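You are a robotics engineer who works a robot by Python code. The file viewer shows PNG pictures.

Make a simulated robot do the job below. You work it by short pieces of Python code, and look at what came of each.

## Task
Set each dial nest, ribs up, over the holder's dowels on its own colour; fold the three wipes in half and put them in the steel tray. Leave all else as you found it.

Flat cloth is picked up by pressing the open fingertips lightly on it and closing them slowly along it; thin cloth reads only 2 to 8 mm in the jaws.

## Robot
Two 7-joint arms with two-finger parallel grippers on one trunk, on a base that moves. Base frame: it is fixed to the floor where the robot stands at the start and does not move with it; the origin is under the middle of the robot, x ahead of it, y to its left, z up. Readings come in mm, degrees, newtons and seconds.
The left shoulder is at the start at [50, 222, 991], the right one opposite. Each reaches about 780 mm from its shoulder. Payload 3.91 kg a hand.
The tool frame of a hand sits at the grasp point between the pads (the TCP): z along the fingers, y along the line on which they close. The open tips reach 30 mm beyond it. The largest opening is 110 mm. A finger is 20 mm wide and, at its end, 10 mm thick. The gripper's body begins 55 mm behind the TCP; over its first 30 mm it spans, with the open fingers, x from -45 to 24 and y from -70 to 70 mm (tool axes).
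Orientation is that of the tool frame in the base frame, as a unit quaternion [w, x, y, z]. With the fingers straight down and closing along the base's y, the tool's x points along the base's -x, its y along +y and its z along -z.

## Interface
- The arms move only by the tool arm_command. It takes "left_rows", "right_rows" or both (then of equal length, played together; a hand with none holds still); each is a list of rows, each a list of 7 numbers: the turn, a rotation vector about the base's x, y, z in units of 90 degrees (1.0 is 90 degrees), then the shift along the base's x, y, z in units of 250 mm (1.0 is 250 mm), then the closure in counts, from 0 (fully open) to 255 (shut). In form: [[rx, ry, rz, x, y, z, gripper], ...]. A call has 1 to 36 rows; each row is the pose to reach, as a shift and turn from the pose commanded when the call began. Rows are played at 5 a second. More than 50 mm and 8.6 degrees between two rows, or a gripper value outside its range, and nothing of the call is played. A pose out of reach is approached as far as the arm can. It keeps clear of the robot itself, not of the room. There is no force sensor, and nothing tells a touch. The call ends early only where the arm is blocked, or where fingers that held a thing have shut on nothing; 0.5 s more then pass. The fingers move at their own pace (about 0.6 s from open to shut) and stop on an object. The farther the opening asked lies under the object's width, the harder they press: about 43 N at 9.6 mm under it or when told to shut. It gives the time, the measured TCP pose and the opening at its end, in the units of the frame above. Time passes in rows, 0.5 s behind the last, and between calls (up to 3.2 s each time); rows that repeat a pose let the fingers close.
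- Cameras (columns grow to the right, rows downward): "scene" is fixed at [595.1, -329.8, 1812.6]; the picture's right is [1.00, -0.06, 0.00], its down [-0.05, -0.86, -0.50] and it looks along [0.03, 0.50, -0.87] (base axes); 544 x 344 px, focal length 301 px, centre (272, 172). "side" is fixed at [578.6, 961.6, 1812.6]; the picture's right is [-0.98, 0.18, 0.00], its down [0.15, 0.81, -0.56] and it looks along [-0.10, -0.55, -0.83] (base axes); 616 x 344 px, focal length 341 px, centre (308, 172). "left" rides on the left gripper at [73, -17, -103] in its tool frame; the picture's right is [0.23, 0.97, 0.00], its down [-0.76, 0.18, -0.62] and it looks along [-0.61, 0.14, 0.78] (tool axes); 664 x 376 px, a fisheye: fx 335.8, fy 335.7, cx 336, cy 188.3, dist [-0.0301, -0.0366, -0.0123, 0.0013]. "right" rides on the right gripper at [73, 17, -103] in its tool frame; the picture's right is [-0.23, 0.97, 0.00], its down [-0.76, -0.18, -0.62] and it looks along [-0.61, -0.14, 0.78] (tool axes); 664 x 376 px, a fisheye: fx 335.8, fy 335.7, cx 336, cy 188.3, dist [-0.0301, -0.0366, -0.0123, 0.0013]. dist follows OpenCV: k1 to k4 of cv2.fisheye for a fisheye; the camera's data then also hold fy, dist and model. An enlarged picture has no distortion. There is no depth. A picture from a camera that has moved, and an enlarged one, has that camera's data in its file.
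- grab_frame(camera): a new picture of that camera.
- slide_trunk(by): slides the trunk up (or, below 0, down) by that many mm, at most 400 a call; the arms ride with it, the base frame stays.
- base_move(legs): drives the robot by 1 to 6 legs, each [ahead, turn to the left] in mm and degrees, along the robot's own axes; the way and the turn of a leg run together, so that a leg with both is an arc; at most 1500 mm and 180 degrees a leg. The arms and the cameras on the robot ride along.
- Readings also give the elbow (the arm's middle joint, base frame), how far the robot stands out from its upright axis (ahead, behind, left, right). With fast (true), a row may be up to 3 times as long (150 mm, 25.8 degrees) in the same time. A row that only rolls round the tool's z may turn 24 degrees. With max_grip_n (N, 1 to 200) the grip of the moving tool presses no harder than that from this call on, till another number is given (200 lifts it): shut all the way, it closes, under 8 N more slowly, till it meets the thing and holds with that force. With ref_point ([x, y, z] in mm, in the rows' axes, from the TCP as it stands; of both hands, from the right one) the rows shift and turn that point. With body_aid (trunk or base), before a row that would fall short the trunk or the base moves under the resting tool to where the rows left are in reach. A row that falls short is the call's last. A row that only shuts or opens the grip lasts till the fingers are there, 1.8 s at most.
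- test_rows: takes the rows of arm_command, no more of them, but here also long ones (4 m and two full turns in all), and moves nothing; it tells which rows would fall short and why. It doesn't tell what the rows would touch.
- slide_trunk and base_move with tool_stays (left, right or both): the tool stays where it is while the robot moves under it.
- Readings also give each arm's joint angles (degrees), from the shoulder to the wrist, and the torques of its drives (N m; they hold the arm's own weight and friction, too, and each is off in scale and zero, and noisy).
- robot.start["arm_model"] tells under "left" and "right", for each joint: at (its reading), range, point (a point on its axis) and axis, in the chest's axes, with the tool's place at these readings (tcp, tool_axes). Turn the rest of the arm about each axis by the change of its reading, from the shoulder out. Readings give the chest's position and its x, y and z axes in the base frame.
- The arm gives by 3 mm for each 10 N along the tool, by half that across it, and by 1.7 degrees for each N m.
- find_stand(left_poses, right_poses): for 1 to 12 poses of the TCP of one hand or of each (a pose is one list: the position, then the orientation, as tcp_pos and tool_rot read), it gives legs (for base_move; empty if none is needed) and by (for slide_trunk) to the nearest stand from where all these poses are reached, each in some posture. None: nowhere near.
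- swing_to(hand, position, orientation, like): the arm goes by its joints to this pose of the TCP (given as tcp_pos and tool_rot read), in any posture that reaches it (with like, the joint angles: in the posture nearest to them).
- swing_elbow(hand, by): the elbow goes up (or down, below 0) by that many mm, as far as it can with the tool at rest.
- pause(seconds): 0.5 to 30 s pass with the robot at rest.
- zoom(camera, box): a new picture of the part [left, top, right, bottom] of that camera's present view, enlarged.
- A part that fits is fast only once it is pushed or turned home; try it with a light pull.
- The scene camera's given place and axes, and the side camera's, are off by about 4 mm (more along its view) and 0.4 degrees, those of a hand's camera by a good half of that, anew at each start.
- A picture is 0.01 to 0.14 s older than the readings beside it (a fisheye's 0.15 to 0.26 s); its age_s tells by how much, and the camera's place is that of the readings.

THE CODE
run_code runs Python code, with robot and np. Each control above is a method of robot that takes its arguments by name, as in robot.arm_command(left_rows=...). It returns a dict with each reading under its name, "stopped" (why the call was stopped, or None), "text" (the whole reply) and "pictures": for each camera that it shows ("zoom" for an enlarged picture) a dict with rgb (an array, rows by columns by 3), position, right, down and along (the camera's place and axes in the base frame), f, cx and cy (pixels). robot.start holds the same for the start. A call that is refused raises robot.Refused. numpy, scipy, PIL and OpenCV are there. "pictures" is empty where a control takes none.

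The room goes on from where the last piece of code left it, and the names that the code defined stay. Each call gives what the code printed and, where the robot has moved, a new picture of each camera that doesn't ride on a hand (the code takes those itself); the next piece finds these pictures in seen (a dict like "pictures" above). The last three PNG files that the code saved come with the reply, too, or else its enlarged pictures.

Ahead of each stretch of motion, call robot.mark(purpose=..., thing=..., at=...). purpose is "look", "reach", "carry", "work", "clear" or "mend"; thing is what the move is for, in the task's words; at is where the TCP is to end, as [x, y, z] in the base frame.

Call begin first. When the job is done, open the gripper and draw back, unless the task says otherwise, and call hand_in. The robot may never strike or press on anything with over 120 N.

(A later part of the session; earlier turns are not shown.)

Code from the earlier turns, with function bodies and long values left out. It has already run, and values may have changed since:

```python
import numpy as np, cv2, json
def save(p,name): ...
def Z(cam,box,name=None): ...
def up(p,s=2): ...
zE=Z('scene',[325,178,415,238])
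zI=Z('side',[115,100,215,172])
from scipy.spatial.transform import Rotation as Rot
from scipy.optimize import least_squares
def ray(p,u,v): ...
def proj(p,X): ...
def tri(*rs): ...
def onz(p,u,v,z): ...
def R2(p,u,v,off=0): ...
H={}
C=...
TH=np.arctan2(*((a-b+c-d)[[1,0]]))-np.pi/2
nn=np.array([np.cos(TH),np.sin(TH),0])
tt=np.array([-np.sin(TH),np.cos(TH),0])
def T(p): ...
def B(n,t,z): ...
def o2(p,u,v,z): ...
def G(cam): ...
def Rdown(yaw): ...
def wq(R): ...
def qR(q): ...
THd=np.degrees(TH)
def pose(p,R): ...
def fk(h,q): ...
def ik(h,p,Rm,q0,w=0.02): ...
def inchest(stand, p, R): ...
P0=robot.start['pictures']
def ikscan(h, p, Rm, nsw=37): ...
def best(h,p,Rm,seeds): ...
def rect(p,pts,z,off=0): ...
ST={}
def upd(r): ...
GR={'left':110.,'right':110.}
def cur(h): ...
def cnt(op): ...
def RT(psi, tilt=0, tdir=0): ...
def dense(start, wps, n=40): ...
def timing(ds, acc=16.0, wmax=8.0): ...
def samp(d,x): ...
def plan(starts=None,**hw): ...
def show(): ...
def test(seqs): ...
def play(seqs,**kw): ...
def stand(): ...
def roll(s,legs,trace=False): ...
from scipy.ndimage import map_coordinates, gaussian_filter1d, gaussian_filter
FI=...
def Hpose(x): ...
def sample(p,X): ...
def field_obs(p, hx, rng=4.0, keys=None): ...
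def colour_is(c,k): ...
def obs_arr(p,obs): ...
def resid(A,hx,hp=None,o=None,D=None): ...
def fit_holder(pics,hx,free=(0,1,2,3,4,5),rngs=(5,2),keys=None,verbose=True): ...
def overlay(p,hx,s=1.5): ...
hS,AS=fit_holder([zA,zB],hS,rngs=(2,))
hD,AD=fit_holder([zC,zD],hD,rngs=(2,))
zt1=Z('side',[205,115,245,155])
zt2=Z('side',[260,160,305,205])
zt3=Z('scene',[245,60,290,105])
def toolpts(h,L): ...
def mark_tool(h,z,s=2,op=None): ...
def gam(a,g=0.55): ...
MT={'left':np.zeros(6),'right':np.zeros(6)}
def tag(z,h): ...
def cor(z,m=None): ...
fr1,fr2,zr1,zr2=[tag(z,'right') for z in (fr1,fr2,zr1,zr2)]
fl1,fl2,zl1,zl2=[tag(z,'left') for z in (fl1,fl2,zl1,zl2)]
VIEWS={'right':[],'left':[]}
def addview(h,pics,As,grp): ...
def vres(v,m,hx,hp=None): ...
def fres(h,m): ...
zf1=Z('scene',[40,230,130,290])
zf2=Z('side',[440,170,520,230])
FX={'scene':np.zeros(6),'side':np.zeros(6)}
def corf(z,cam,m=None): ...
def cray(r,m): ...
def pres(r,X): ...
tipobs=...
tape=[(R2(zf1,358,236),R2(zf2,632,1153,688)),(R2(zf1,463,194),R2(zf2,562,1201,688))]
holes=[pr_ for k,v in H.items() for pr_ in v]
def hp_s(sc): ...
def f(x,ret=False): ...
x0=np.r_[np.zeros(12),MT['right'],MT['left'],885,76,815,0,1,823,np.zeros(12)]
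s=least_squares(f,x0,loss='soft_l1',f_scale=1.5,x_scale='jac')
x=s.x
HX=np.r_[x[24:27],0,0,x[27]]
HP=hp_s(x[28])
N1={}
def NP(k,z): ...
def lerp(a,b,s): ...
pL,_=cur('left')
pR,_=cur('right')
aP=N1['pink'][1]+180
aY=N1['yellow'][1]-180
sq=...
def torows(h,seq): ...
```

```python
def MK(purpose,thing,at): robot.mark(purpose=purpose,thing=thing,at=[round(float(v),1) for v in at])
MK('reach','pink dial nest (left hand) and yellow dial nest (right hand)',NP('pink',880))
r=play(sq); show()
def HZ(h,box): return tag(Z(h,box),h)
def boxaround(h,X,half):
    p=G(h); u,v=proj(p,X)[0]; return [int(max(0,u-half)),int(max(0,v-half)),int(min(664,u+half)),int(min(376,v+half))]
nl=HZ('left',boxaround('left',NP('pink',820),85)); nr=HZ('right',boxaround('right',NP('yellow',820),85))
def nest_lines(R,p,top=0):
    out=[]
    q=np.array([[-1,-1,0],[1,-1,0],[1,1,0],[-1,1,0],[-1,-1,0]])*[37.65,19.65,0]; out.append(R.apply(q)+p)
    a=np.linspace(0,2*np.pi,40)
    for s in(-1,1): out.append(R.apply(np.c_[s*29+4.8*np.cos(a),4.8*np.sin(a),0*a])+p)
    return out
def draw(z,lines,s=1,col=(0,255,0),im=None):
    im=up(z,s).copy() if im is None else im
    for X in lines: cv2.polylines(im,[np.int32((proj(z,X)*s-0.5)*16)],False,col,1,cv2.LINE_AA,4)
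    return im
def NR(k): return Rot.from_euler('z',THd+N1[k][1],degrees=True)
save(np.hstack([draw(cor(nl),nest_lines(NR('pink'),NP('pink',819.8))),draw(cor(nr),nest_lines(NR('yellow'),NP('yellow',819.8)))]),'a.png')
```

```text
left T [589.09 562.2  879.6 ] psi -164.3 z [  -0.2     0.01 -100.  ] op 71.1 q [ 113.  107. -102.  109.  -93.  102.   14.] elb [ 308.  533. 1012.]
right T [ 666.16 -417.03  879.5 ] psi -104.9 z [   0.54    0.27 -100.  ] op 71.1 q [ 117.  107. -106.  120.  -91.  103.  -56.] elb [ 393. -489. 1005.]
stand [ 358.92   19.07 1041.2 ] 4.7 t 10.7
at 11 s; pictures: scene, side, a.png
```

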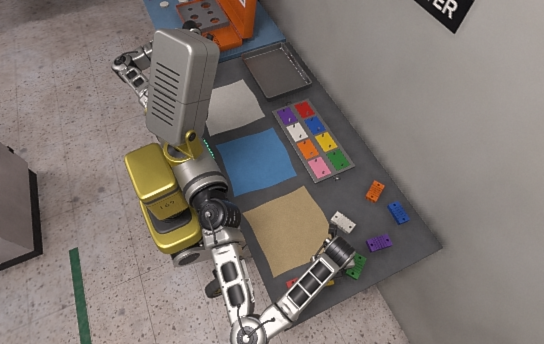

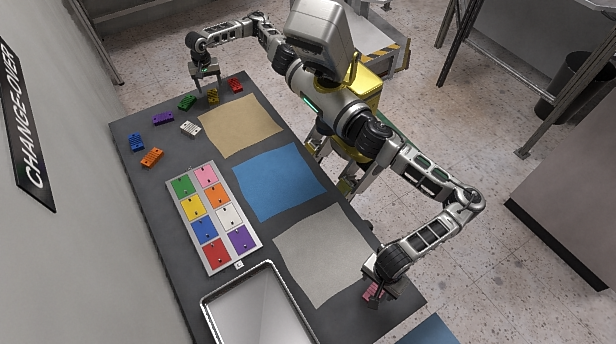

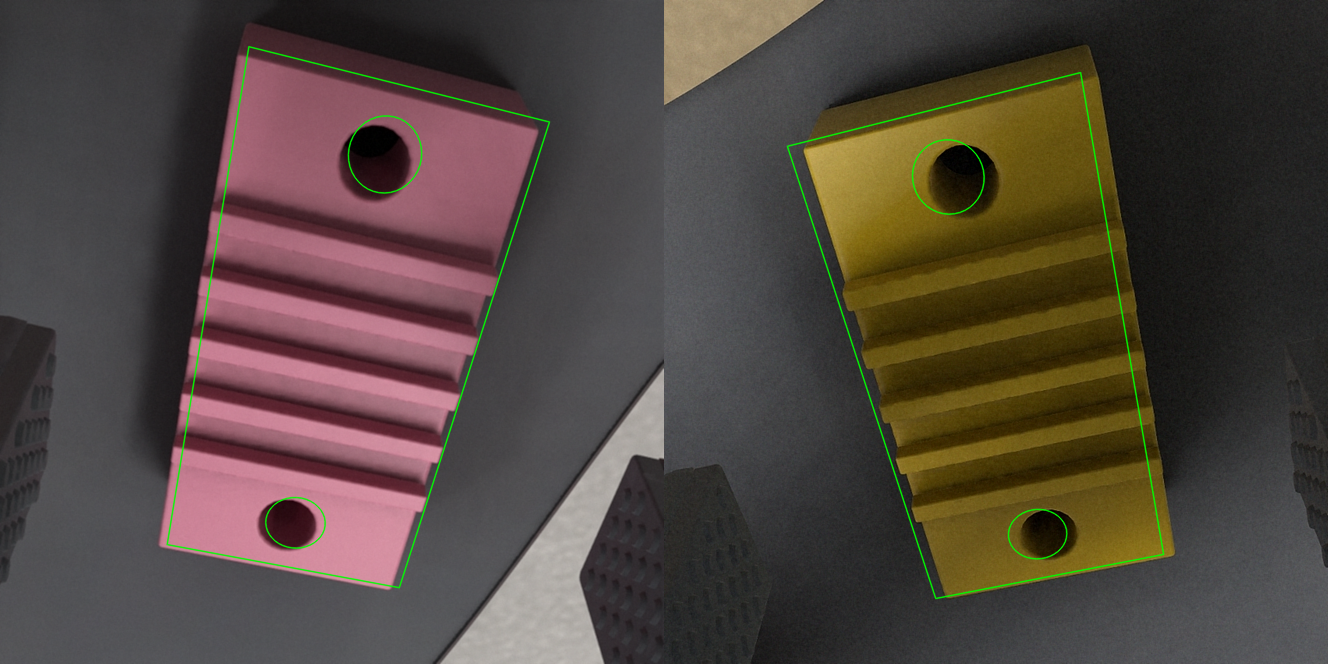

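```python
NS=dict(r=4.75,hl=37.65,hw=19.65,hp=29.0)
def nest_model(ns):
    P=[];Nn=[]
    for s in(-1,1):
        for a in np.arange(0,360,12):
            d=np.array([np.cos(np.radians(a)),np.sin(np.radians(a)),0]); P.append(np.array([s*ns['hp'],0,0])+ns['r']*d); Nn.append(d)
        for y in np.linspace(-0.85,0.85,14): P.append([s*ns['hl'],y*ns['hw'],0]); Nn.append([s,0,0])
        for sy in(-1,1):
            for x in np.linspace(25,35.5,6): P.append([s*x,sy*ns['hw'],0]); Nn.append([0,sy,0])
    return np.array(P,float),np.array(Nn,float)
def fit_nest(z,R,p,rngs=(3,1.2,0.6),sizes=False,verbose=True):
    # z: corrected picture; R,p: pose of the top face's centre. fits shift and yaw
    zz=dict(z); zz['rgb']=np.stack([gaussian_filter(np.log(z['rgb'][...,c].astype(np.float32)+12),1.2) for c in range(3)],-1)
    ns=dict(NS); p=np.array(p,float)
    for rng in rngs:
        P,Nn=nest_model(ns); ss=np.arange(-rng,rng+0.001,0.05); D=[];idx=[]
        for i in range(len(P)):
            tn=np.cross(Nn[i],[0,0,1])
            L=P[i]+ss[None,:,None]*Nn[i]+np.array([-0.3,0,0.3])[:,None,None]*tn
            col,ok,uv=sample(zz,R.apply(L.reshape(-1,3))+p)
            if not ok.all(): continue
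            col=col.reshape(3,-1,3).mean(0); uv=uv.reshape(3,-1,2)[1]; g=np.gradient(col,axis=0)
            hole=abs(P[i][1])<6 and abs(P[i][0])<35
            g=g.sum(1) if hole else np.linalg.norm(g,axis=1)
            j=int(np.argmax(g))
            if j in(0,len(ss)-1) or g[j]<0.012: continue
            fr=0.5*(g[j-1]-g[j+1])/(g[j-1]-2*g[j]+g[j+1])
            D.append(ray(z,*(uv[j]+fr*(uv[j+1]-uv[j-1])/2))[1]); idx.append(i)
        D=np.array(D); o=z['position']
        def f(x):
            n2=dict(ns,r=x[4],hl=x[5],hw=x[6]); P,Nn=nest_model(n2); P=P[idx];Nn=Nn[idx]
            R2_=R*Rot.from_euler('z',x[3],degrees=True); oo=R2_.inv().apply(o-p-x[:3]); dd=R2_.inv().apply(D)
            X=oo+dd*(-oo[2]/dd[:,2])[:,None]
            w=0.02 if sizes else 5
            return np.r_[((X-P)*Nn).sum(1),0.02*(x[4]-NS['r']),w*(x[5]-NS['hl']),w*(x[6]-NS['hw'])]
        s=least_squares(f,[0,0,0,0,ns['r'],ns['hl'],ns['hw']],loss='cauchy',f_scale=max(0.08,rng/6)); x=s.x
        p=p+x[:3]; R=R*Rot.from_euler('z',x[3],degrees=True); ns.update(r=x[4],hl=x[5],hw=x[6])
    if verbose: print('nest',T(p),'yaw %.2f'%((np.degrees(np.arctan2(*R.apply([1,0,0])[[1,0]]))-THd)%180),'size',x[4:],'n',len(idx),'med %.3f'%np.median(abs(s.fun)))
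    return R,p
Rp,pp=fit_nest(cor(nl),NR('pink'),NP('pink',819.8),sizes=True); Ry,py=fit_nest(cor(nr),NR('yellow'),NP('yellow',819.8),sizes=True)
save(np.hstack([draw(cor(nl),nest_lines(Rp,pp)),draw(cor(nr),nest_lines(Ry,py))]),'a.png')
```

```text
nest [586.38 562.63 817.8 ] yaw 15.75 size [ 4.7  37.93 19.98] n 112 med 0.017
nest [ 667.6  -418.97  818.17] yaw 74.97 size [ 4.71 37.85 19.97] n 112 med 0.030
at 11 s; pictures: a.png
```

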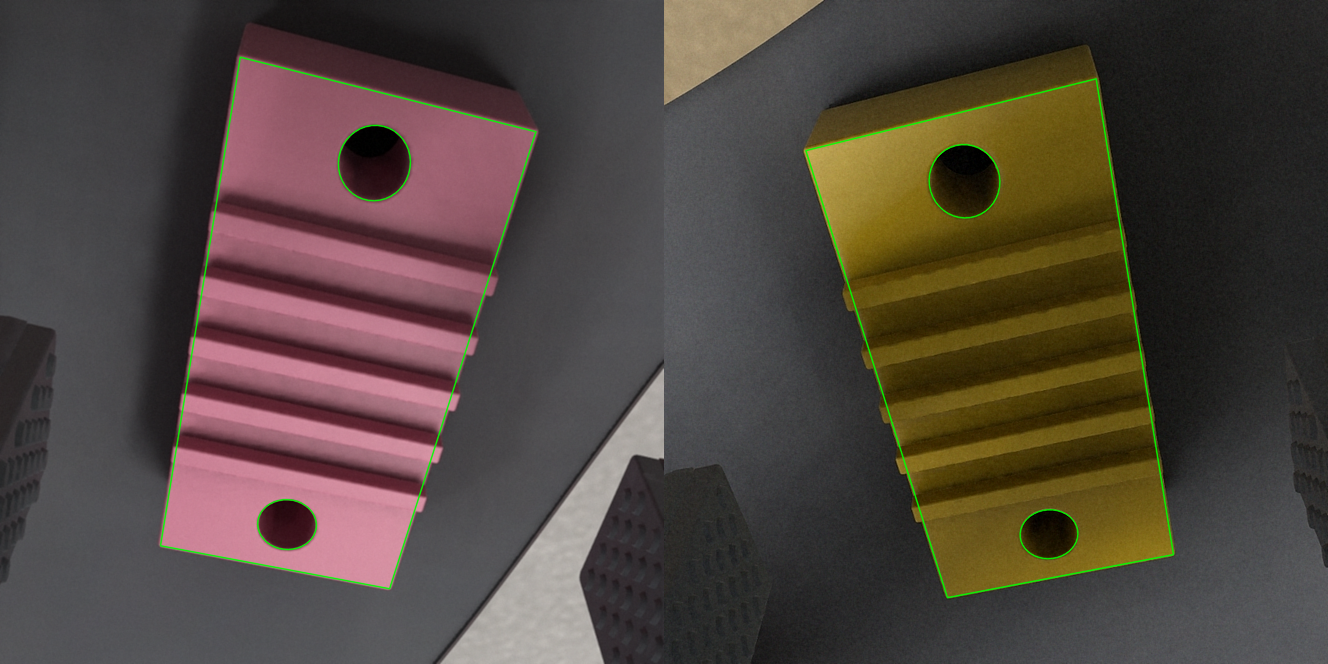

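```python
NS.update(r=4.72,hl=37.9,hw=19.98)
ZG=836.
def yawof(R): return (np.degrees(np.arctan2(*R.apply([1,0,0])[[1,0]]))-THd)%180
def add_grip(sq,g,hands=None):
    return {h:s+[(s[-1][0],s[-1][1],g if (hands is None or h in hands) else s[-1][2])] for h,s in sq.items()}
gp=np.r_[pp[:2],ZG]; gy=np.r_[py[:2],ZG]
sq=plan(left=[dict(p=gp,R=RT(yawof(Rp)+180),g=60,v=20)],right=[dict(p=gy,R=RT(yawof(Ry)-180),g=60,v=20)])
sq=add_grip(sq,0)
MK('reach','pink dial nest (left hand) and yellow dial nest (right hand)',gp)
r=play(sq); show()
def FC(k,z,hx=None):
    R,o=Hpose(HX if hx is None else hx); iu,iv=FI[k]; p=o+R@[iu*HP['pu'],iv*HP['pv'],0]; p[2]=z; return p
ZH=878.   # hover: nest's underside about 15 mm over the dowel tips
pL,_=cur('left')
sq=plan(left=[dict(p=pL+[0,0,75],R=RT(yawof(Rp)+180-3),b=45),dict(p=FC('pink',ZH+35),R=RT(92),b=30),dict(p=FC('pink',ZH),R=RT(90))])
print(len(sq['left'])); test(sq)
```

```text
left T [586.08 562.74 836.5 ] psi -164.3 z [  -0.2     0.01 -100.  ] op 39.6 q [ 109.  108. -106.  110.  -95.   93.   13.] elb [ 299.  530. 1012.]
right T [ 668.16 -418.79  836.5 ] psi -104.9 z [  -0.72    0.09 -100.  ] op 39.6 q [ 113.  107. -111.  119.  -95.   94.  -57.] elb [ 390. -489. 1008.]
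stand [ 358.92   19.07 1041.2 ] 4.7 t 12.8
21
every row is in reach
at 13 s; pictures: scene, side
```

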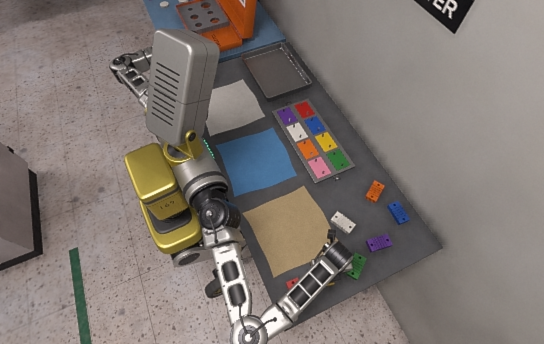

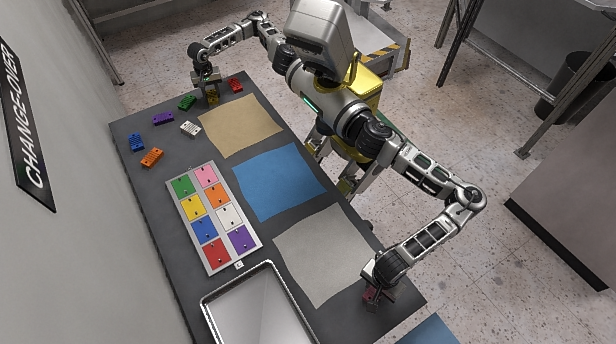

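```python
def inhand(h,verbose=True,x0=0):
    p,R=cur(h); g=toolpts(h,[x0,0,18.])
    z=HZ(h,boxaround(h,g,110))
    Rn=R*Rot.from_euler('x',180,degrees=True)
    Rn,pn=fit_nest(cor(z),Rn,g,verbose=verbose)
    loc=R.inv().apply(pn-p); 
    if verbose: print('  in hand',loc,'yaw %.2f'%(R.inv()*Rn*Rot.from_euler('x',-180,degrees=True)).as_rotvec(degrees=True)[2])
    return z,Rn,pn
zl,Rn,pn=inhand('left'); zr,Rn2,pn2=inhand('right')
save(np.hstack([draw(cor(zl),nest_lines(Rn,pn)),draw(cor(zr),nest_lines(Rn2,pn2))]),'a.png')
MK('carry','pink dial nest',FC('pink',ZH))
r=play(sq); show()
pl=G('left'); save(up(pl),'b.png')
```

```text
nest [586.83 562.71 817.93] yaw 15.82 size [ 4.67 37.9  19.98] n 110 med 0.043
  in hand [ 0.75  0.25 18.57] yaw -0.15
nest [ 669.45 -419.33  818.38] yaw 74.94 size [ 4.68 37.81 19.91] n 111 med 0.061
  in hand [-0.17  1.52 18.11] yaw 0.19
left T [844.56 -65.47 877.8 ] psi 90.2 z [  -0.38   -0.5  -100.  ] op 39.6 q [ 97. -16. -97.  48. -79.  88. -32.] elb [ 678.  170. 1073.]
right T [ 668.16 -418.79  836.5 ] psi -104.9 z [  -0.72    0.09 -100.  ] op 39.6 q [ 113.  107. -111.  120.  -95.   94.  -57.] elb [ 390. -489. 1007.]
stand [ 358.92   19.07 1040.3 ] 4.7 t 17.6
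at 18 s; pictures: scene, side, a.png, b.png
```

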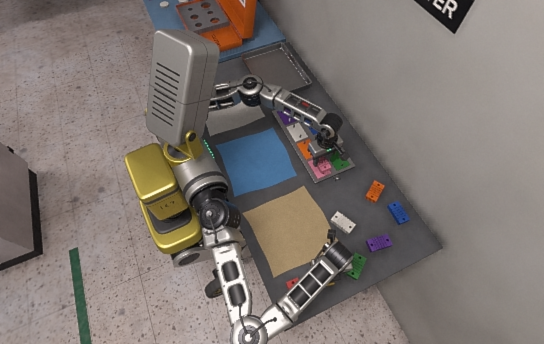

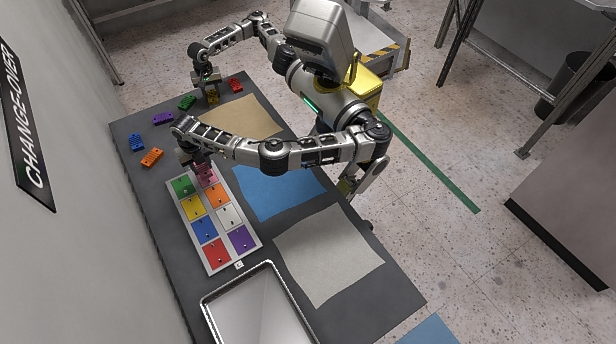

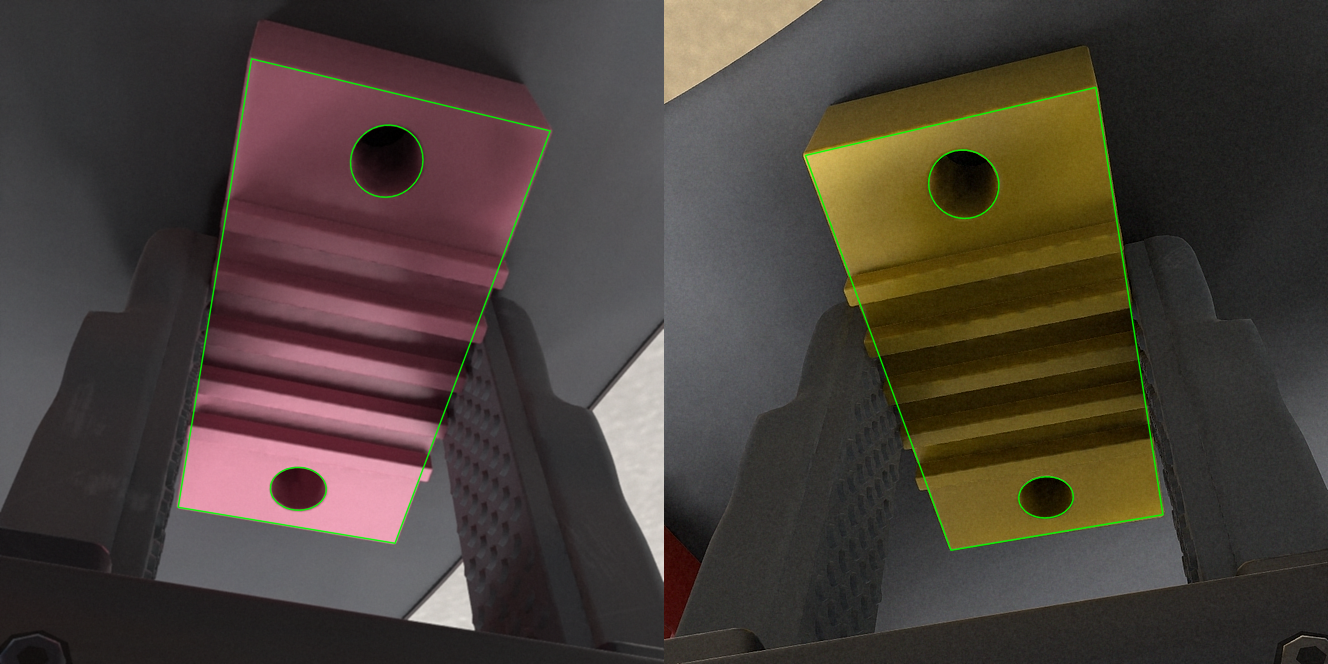

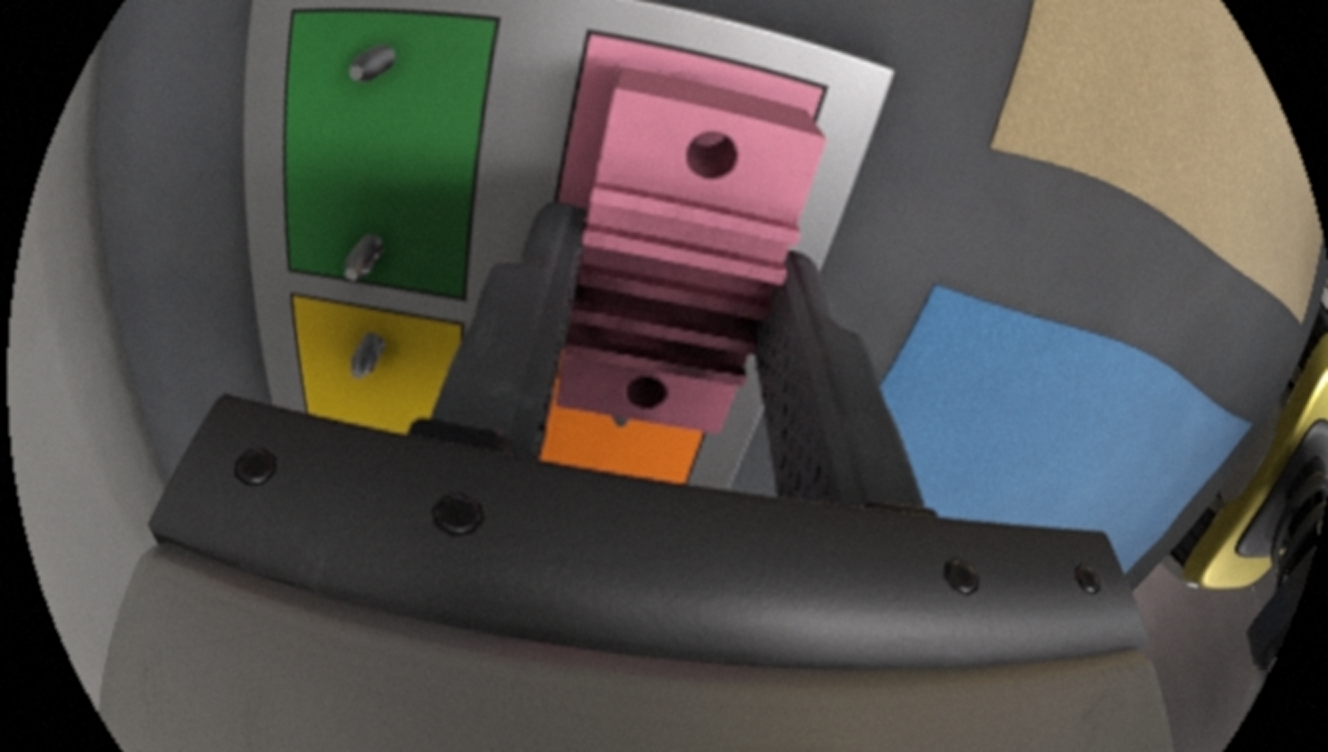

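```python
def holder_view(h,hx,boxes=None):
    boxes=boxes or [[120,0,300,180],[250,0,430,180],[380,0,560,180],[130,90,310,270],[360,90,540,270]]
    zs=[HZ(h,b) for b in boxes]
    hx2,_=fit_holder([cor(z) for z in zs],hx,rngs=(4,2,1),verbose=True)
    return zs,hx2
def target(h,k,hx,Rn,pn,height=18.):
    # shift of the nest needed so that its holes stand over the dowels (measured along the plate's normal)
    R,o=Hpose(hx); iu,iv=FI[k]; c=o+R@[iu*HP['pu'],iv*HP['pv'],0]
    bottom=pn-Rn.apply([0,0,height])
    d=R.T@(c-bottom); ax=R.T@Rn.apply([1,0,0]); dy=(90-np.degrees(np.arctan2(ax[1],ax[0]))+90)%180-90
    print('need (n,t,z)',d,'yaw %.2f'%dy)
    return d,dy
zs,hx=holder_view('left',HX)
zl,Rn,pn=inhand('left')
d,dy=target('left','pink',hx,Rn,pn)
save(np.hstack([overlay(cor(zs[0]),hx,1),overlay(cor(zs[1]),hx,1)]),'a.png')
# height of the nest, from the lower edge of its end face
im=draw(cor(zl),nest_lines(Rn,pn),2)
for hh,c in((16,(255,0,0)),(18,(0,255,255)),(20,(0,0,255))): draw(cor(zl),[nest_lines(Rn,pn-Rn.apply([0,0,hh]))[0]],2,c,im)
save(im[:500],'b.png')
```

```text
holder [885.51  77.09 809.64  -0.32  -0.23  -0.06] grow 0.00 n 130 med res 0.018
nest [843.39 -66.89 858.92] yaw 90.25 size [ 4.7  37.9  19.93] n 109 med 0.035
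  in hand [ 1.32  1.1  18.89] yaw -0.00
need (n,t,z) [ -0.09   3.37 -30.65] yaw -0.31
at 18 s; pictures: a.png, b.png
```

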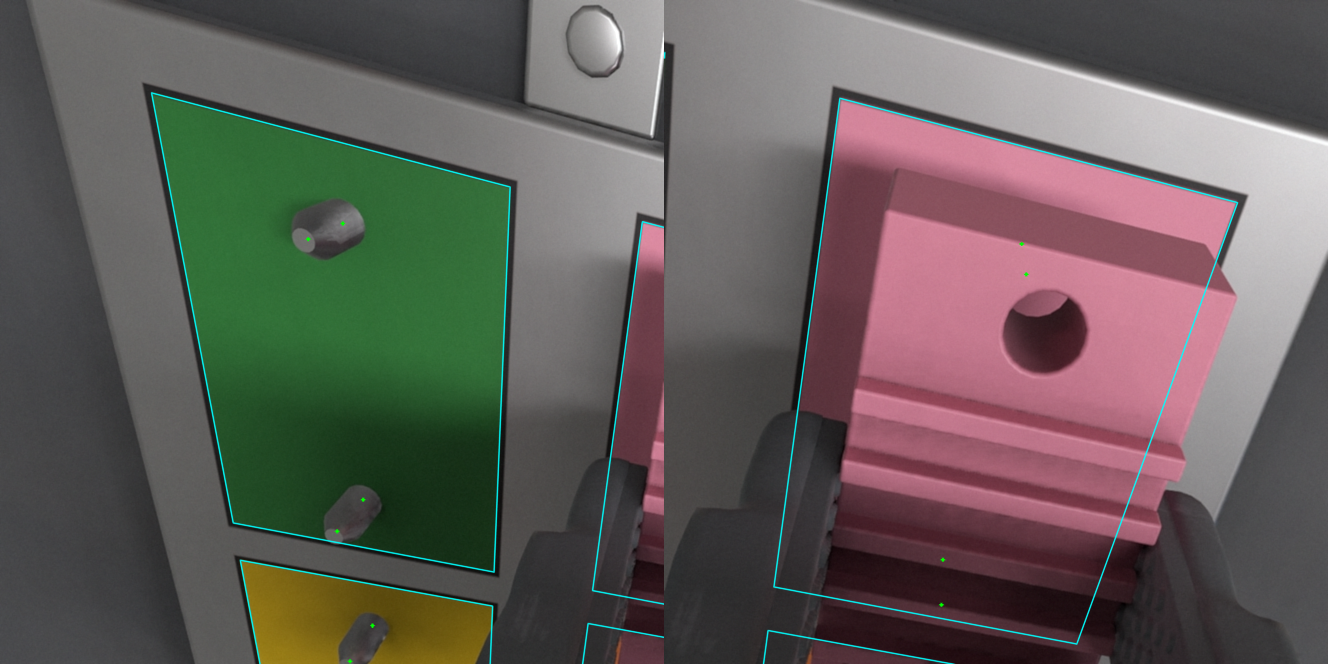

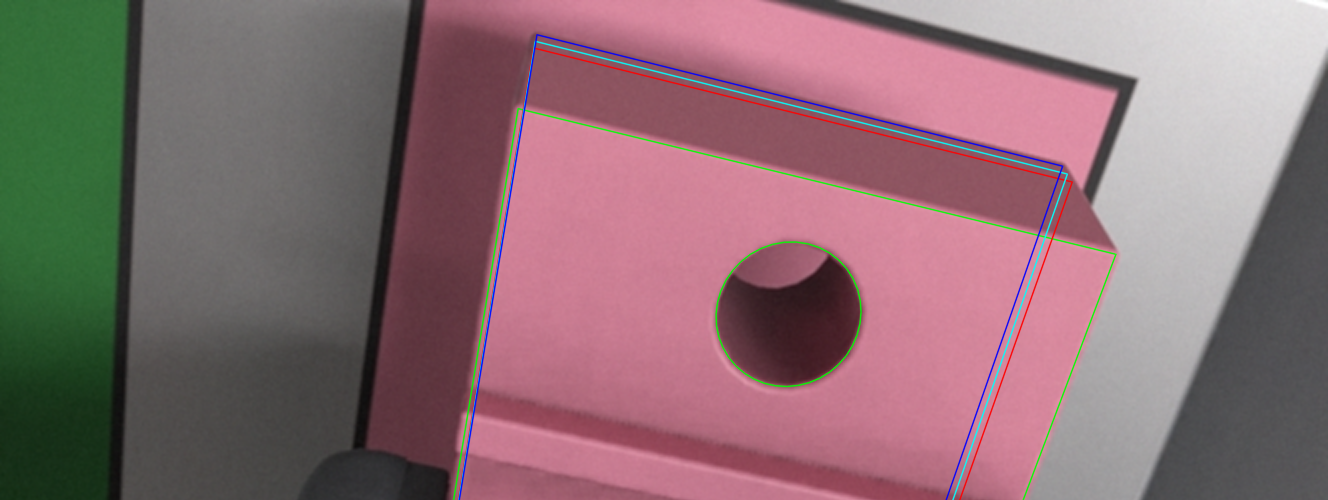

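```python
for z in (zl1,nl,zl,zs[0],zr1,nr,zr):
    p,R=z['tcp']; print(z['hand'],R.inv().apply(z['position']-p))
for h in('left','right'):
    z=G(h); p,R=cur(h); print(h,R.inv().apply(z['position']-p),[np.round(R.inv().apply(z[k]),4).tolist() for k in('right','down','along')])
for h in('left','right'):
    z=P0[h]; p,R=np.array(robot.start[h+'_tcp_pos']),qR(robot.start[h+'_tool_rot']); print(h,R.inv().apply(z['position']-p),[np.round(R.inv().apply(z[k]),4).tolist() for k in('right','down','along')])
print(robot.grab_frame(camera='left')['text']); print(ST['left_tcp_pos'],ST['left_tool_rot'])
```

```text
left [  73.64  -16.64 -103.8 ]
left [  72.4   -17.65 -103.93]
left [  72.73  -16.21 -103.8 ]
left [  72.73  -16.21 -103.8 ]
right [  72.62   16.46 -102.2 ]
right [  72.83   17.46 -102.23]
right [  72.85   17.74 -102.4 ]
left [  72.73  -16.21 -103.8 ] [[0.2261, 0.9741, 0.0002], [-0.7633, 0.1772, -0.6213], [-0.6052, 0.1403, 0.7837]]
right [  72.85   17.74 -102.4 ] [[-0.228, 0.9737, -0.0022], [-0.7601, -0.1795, -0.6246], [-0.6085, -0.1408, 0.7809]]
left [  73.93  -16.95 -103.7 ] [[0.227, 0.9739, 0.0017], [-0.7604, 0.1784, -0.6245], [-0.6085, 0.1404, 0.781]]
right [  72.5    16.9  -102.27] [[-0.2283, 0.9736, 0.0011], [-0.7602, -0.1775, -0.6251], [-0.6083, -0.1437, 0.7806]]
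taken
[809.7, 248.9, 877.8] [0.003, 0.828, -0.561, 0.001]
at 18 s; pictures: none, as the robot has not moved
```

```python
def seat_plan(h,d,dy,press=1.0):
    p,R=cur(h); dv=d[0]*nn+d[1]*tt; R1=Rot.from_euler('z',dy,degrees=True)*R; tot=-d[2]+press
    first=max(2.,-d[2]-17-5)
    seq=[(p+dv*0.7+[0,0,-first*0.4],R1,GR[h]),(p+dv+[0,0,-first],R1,GR[h])]
    n=4
    for s in (0.27,0.55,0.82,1.0): seq.append((p+dv+[0,0,-first-(tot-first)*s],R1,GR[h]))
    return {h:seq}
d,dy=target('left','pink',hx,Rn,pn,20.)
sq=seat_plan('left',d,dy)
MK('carry','pink dial nest',sq['left'][-1][0])
r=play(sq); show(); print('aim',T(sq['left'][-1][0]))
zs,hx=holder_view('left',hx); zl,Rn,pn=inhand('left'); target('left','pink',hx,Rn,pn,20.)
save(np.hstack([overlay(cor(zs[1]),hx,1),draw(cor(zl),nest_lines(Rn,pn))]),'a.png')
```

```text
need (n,t,z) [ -0.07   3.37 -28.65] yaw -0.31
left T [844.64 -62.27 848.7 ] psi 90.2 z [  -0.33   -0.23 -100.  ] op 39.6 q [ 94. -15. -98.  49. -80.  85. -31.] elb [ 679.  174. 1058.]
right T [ 668.16 -418.79  836.5 ] psi -104.9 z [  -0.72    0.09 -100.  ] op 39.6 q [ 113.  107. -111.  120.  -95.   94.  -57.] elb [ 390. -489. 1007.]
stand [ 358.92   19.07 1040.3 ] 4.7 t 19.0
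aim [844.49 -62.1  848.15]
holder [885.47  76.81 807.01  -0.31  -0.31  -0.07] grow -0.02 n 154 med res 0.021
nest [843.38 -63.6  829.74] yaw 90.28 size [ 4.7  37.91 19.98] n 103 med 0.028
  in hand [ 1.28  1.2  18.96] yaw -0.04
need (n,t,z) [-0.03 -0.38 -2.2 ] yaw -0.35
at 19 s; pictures: scene, side, a.png
```

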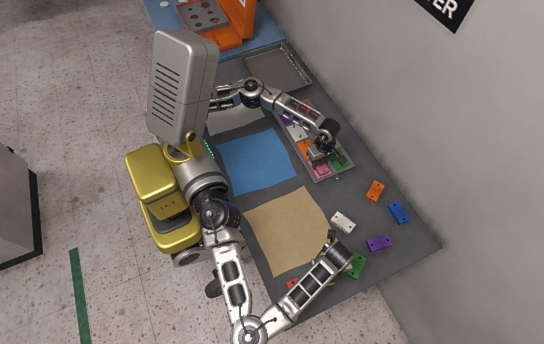

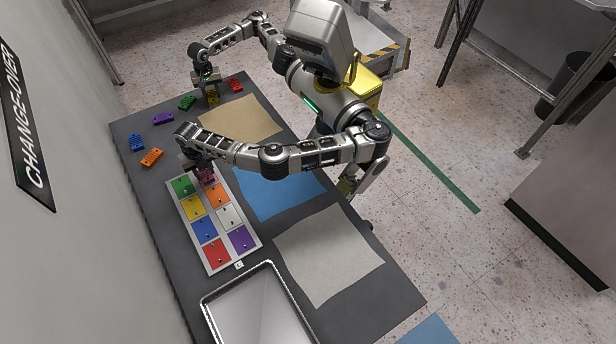

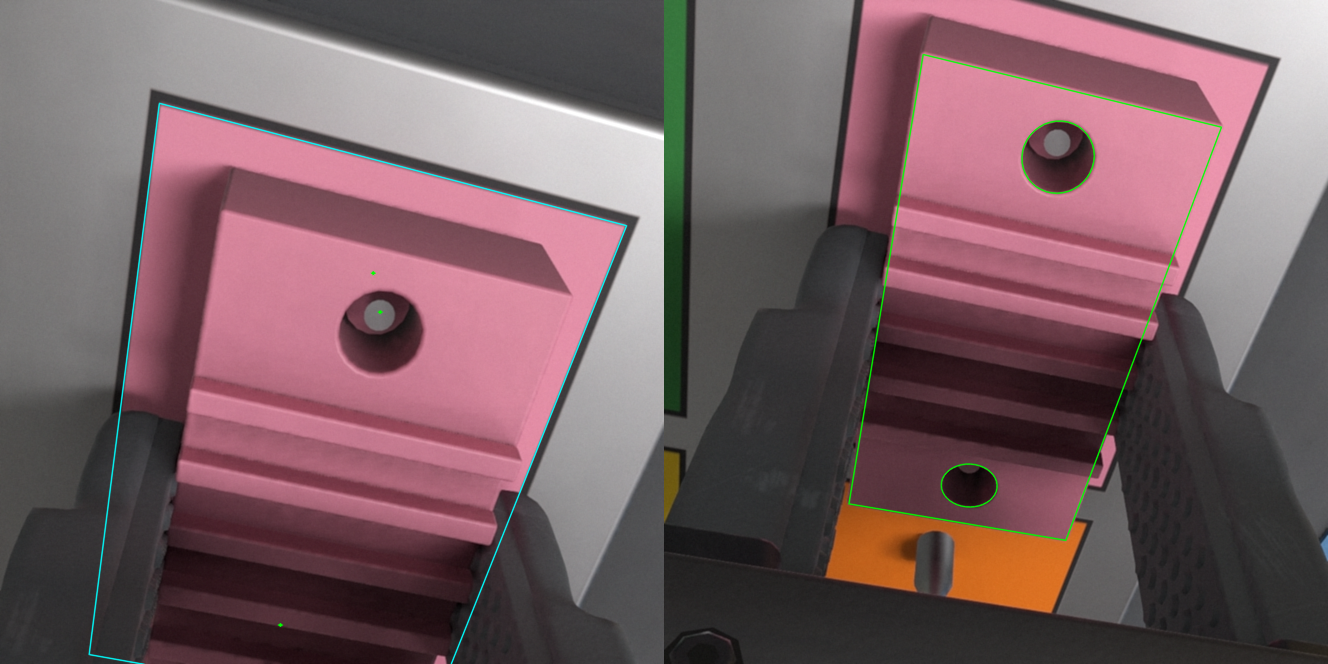

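```python
def FZ(cam,X,half):
    p=corf(P0[cam],cam); u,v=proj(p,X)[0]; W=p['rgb'].shape[1]
    b=[int(max(0,u-half*1.58)),int(max(0,v-half)),int(min(W,u+half*1.58)),int(min(344,v+half))]
    return corf(Z(cam,b),cam)
def nest_box(R,p,h=20):
    return nest_lines(R,p)+[nest_lines(R,p-R.apply([0,0,h]))[0]]
Rh=Rot.from_euler('z',THd+90+HX[5],degrees=True)
a=FZ('scene',FC('pink',822),16); b=FZ('side',FC('pink',822),16)
ia=up(a); ib=up(b)[:,72:72+1088]
save(gam(np.vstack([ia,draw(a,nest_box(Rh,FC('pink',HX[2]+20)),2)]),0.8),'a.png'); save(gam(np.vstack([up(b),draw(b,nest_box(Rh,FC('pink',HX[2]+20)),2)]),0.8),'b.png')
print(ST['left_joint torques'])
```

```text
[13.63, 0.47, 4.79, 0.12, -0.22, 0.3, -0.11]
at 19 s; pictures: a.png, b.png
```

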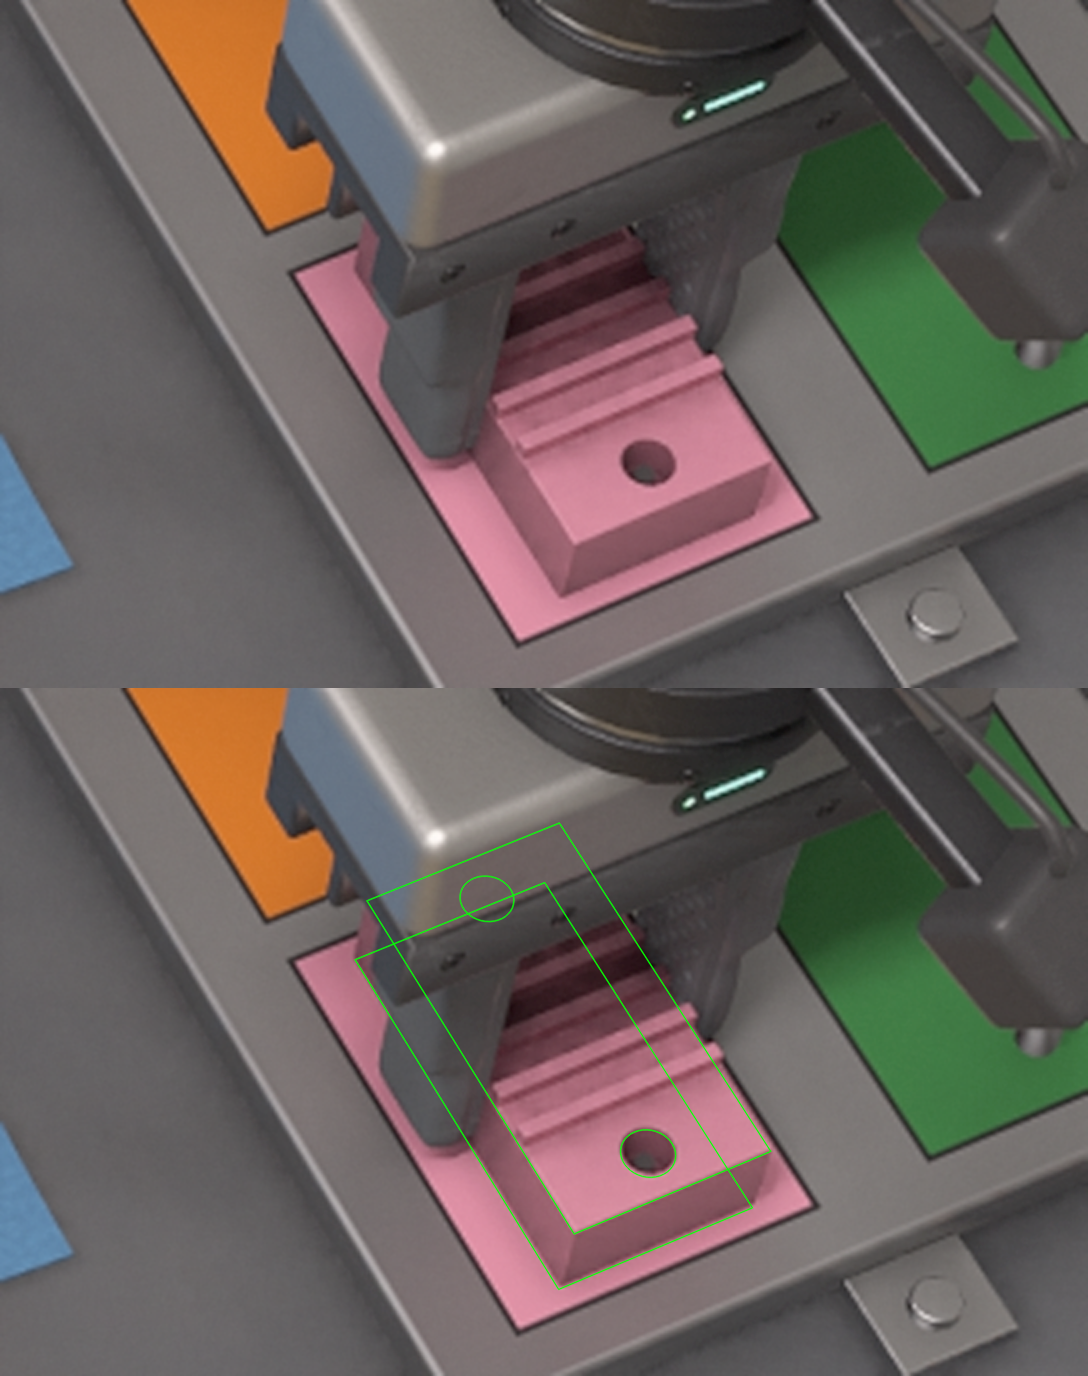

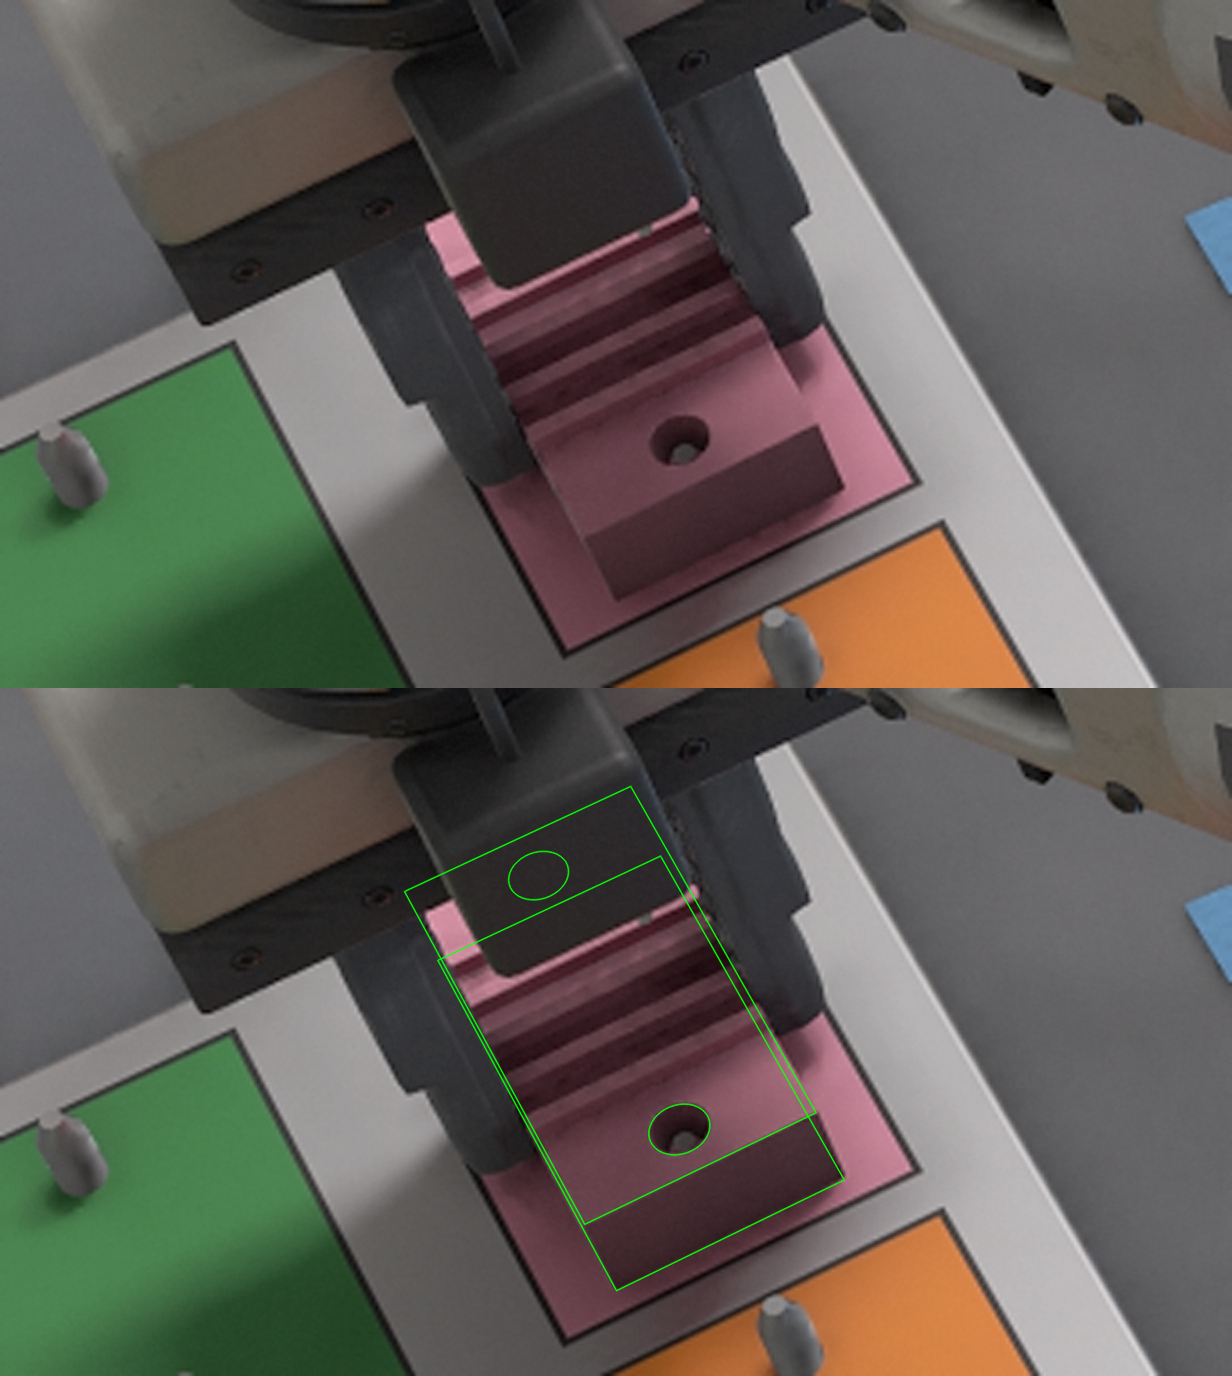

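```python
def hole_centre(z,X,r=4.72):
    # fits one hole's rim on the level plane through X; returns the ray through its centre
    zz=dict(z); zz['rgb']=np.stack([gaussian_filter(np.log(z['rgb'][...,c].astype(np.float32)+12),0.8) for c in range(3)],-1)
    X=np.array(X,float)
    for rng in(2.5,1.2,1.0):
        ss=np.arange(-rng,rng,0.05); pts=[]
        for a in np.radians(np.arange(0,360,8)):
            d=np.array([np.cos(a),np.sin(a),0]); col,ok,uv=sample(zz,X+(r+ss)[:,None]*d); g=np.gradient(col.sum(1)); j=np.argmax(g)
            if 0<j<len(ss)-1: pts.append(X+(r+ss[j])*d)
        pts=np.array(pts)
        s=least_squares(lambda x:np.hypot(*(pts[:,:2]-x[:2]).T)-x[2],[*X[:2],r],loss='cauchy',f_scale=0.2); X[:2]=s.x[:2]
    return X,s.x[2]
a2=FZ('scene',FC('pink',815),30); b2=FZ('side',FC('pink',815),30)
ha,_=fit_holder([a,a2],HX,free=(0,1),rngs=(2,1.5)); hb,_=fit_holder([b,b2],HX,free=(0,1),rngs=(2,1.5))
Xa,ra=hole_centre(a,FC('pink',HX[2]+20,ha)-29*tt); Xb,rb=hole_centre(b,FC('pink',HX[2]+20,hb)+29*tt)
oa=Xa-(FC('pink',HX[2]+20,ha)-29*tt); ob=Xb-(FC('pink',HX[2]+20,hb)+29*tt)
sa=(Xa-a['position']); sa=sa/-sa[2]; sb=(Xb-b['position']); sb=sb/-sb[2]
print(T(oa),T(ob),ra,rb,T(sa),T(sb)); print('top above plate',20+(T(oa)[1]-T(ob)[1])/(T(sa)[1]-T(sb)[1]))
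# the same measure on a nest lying on the table, for the hole pitch
for k,za,zb in(('white',zE,zI),('orange',zE,zI),('blue',zE,zI)):
    c=NP(k,819.8); u=NR(k).apply([29,0,0])
    print(k,[np.linalg.norm(hole_centre(corf(z,cm),c+u)[0]-hole_centre(corf(z,cm),c-u)[0]).round(2) for z,cm in((za,'scene'),(zb,'side'))])
print(ha,hb)
```

```text
holder [885.88  75.53 811.76   0.     0.     0.04] grow 0.05 n 205 med res 0.095
holder [885.96  75.46 811.76   0.     0.     0.04] grow 0.03 n 166 med res 0.062
[0.47 0.38 0.  ] [-0.18 -0.14  0.  ] 4.614080379181349 4.645742316066941 [ 0.42  0.44 -1.  ] [-0.05 -0.73 -1.  ]
top above plate 20.442804126958467
white [np.float64(57.89), np.float64(57.87)]
orange [np.float64(57.77), np.float64(57.74)]
blue [np.float64(57.8), np.float64(57.83)]
[885.88  75.53 811.76   0.     0.     0.04] [885.96  75.46 811.76   0.     0.     0.04]
at 19 s; pictures: 088_zoom.png, 089_zoom.png
```

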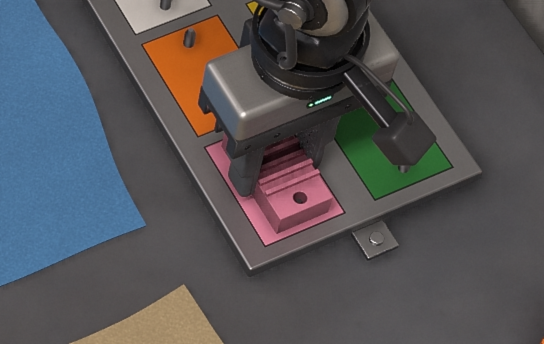

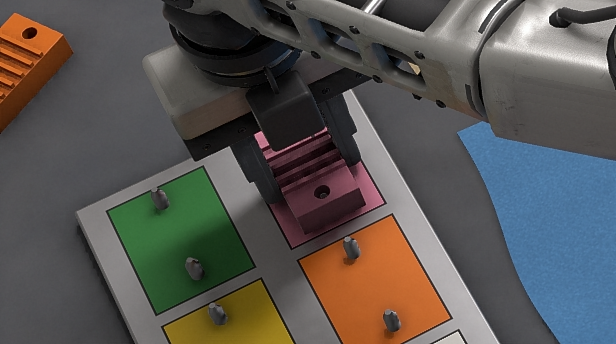

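```python
def seated(k,verbose=True,ends=None):
    a=FZ('scene',FC(k,822),16); b=FZ('side',FC(k,822),16)
    c=FC(k,HX[2]+20)
    Xa,ra=hole_centre(a,c-29*tt); Xb,rb=hole_centre(b,c+29*tt)
    oa=T(Xa-(c-28.9*tt)); ob=T(Xb-(c+28.9*tt))
    sa=(Xa-a['position']); sa=T(sa/-sa[2]); sb=(Xb-b['position']); sb=T(sb/-sb[2])
    hgt=20+(oa[1]-ob[1])/(sa[1]-sb[1])
    print(k,'top above plate %.2f'%hgt,'hole offsets',oa[:2]-sa[:2]*(hgt-20),ob[:2]-sb[:2]*(hgt-20),'r %.2f %.2f'%(ra,rb))
    return a,b
seated('pink')
p,R=cur('left')
MK('work','pink dial nest',p+[0,0,-3])
r=play({'left':[(p+[0,0,-1.5],R,0),(p+[0,0,-3],R,0)]}); show(); print(ST['left_joint torques'])
a,b=seated('pink')
zs,hx2=holder_view('left',hx); zl,Rn,pn=inhand('left'); target('left','pink',hx2,Rn,pn,20.)
save(up(a),'a.png')
```

```text
pink top above plate 20.32 hole offsets [0.28 0.26] [-0.15  0.26] r 4.63 4.64
left T [844.51 -62.33 848.5 ] psi 90.2 z [   0.    0. -100.] op 39.6 q [ 94. -15. -99.  49. -80.  85. -31.] elb [ 679.  174. 1058.]
right T [ 667.84 -418.77  836.5 ] psi -104.9 z [  -0.63   -0.09 -100.  ] op 39.6 q [ 113.  107. -111.  120.  -95.   94.  -57.] elb [ 390. -489. 1007.]
stand [ 358.92   19.07 1040.4 ] 4.7 t 19.6
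[10.39, 0.31, 3.33, -0.19, -0.2, 0.25, -0.22]
pink top above plate 19.41 hole offsets [0.23 0.29] [-0.17  0.29] r 4.57 4.65
holder [885.71  76.93 810.08  -0.16  -0.38  -0.07] grow -0.02 n 143 med res 0.018
nest [843.54 -63.62 829.63] yaw 90.26 size [ 4.69 37.92 19.98] n 105 med 0.026
  in hand [ 1.29  0.97 18.87] yaw -0.02
need (n,t,z) [-0.   -0.31  0.56] yaw -0.33
at 20 s; pictures: scene, side, a.png
```

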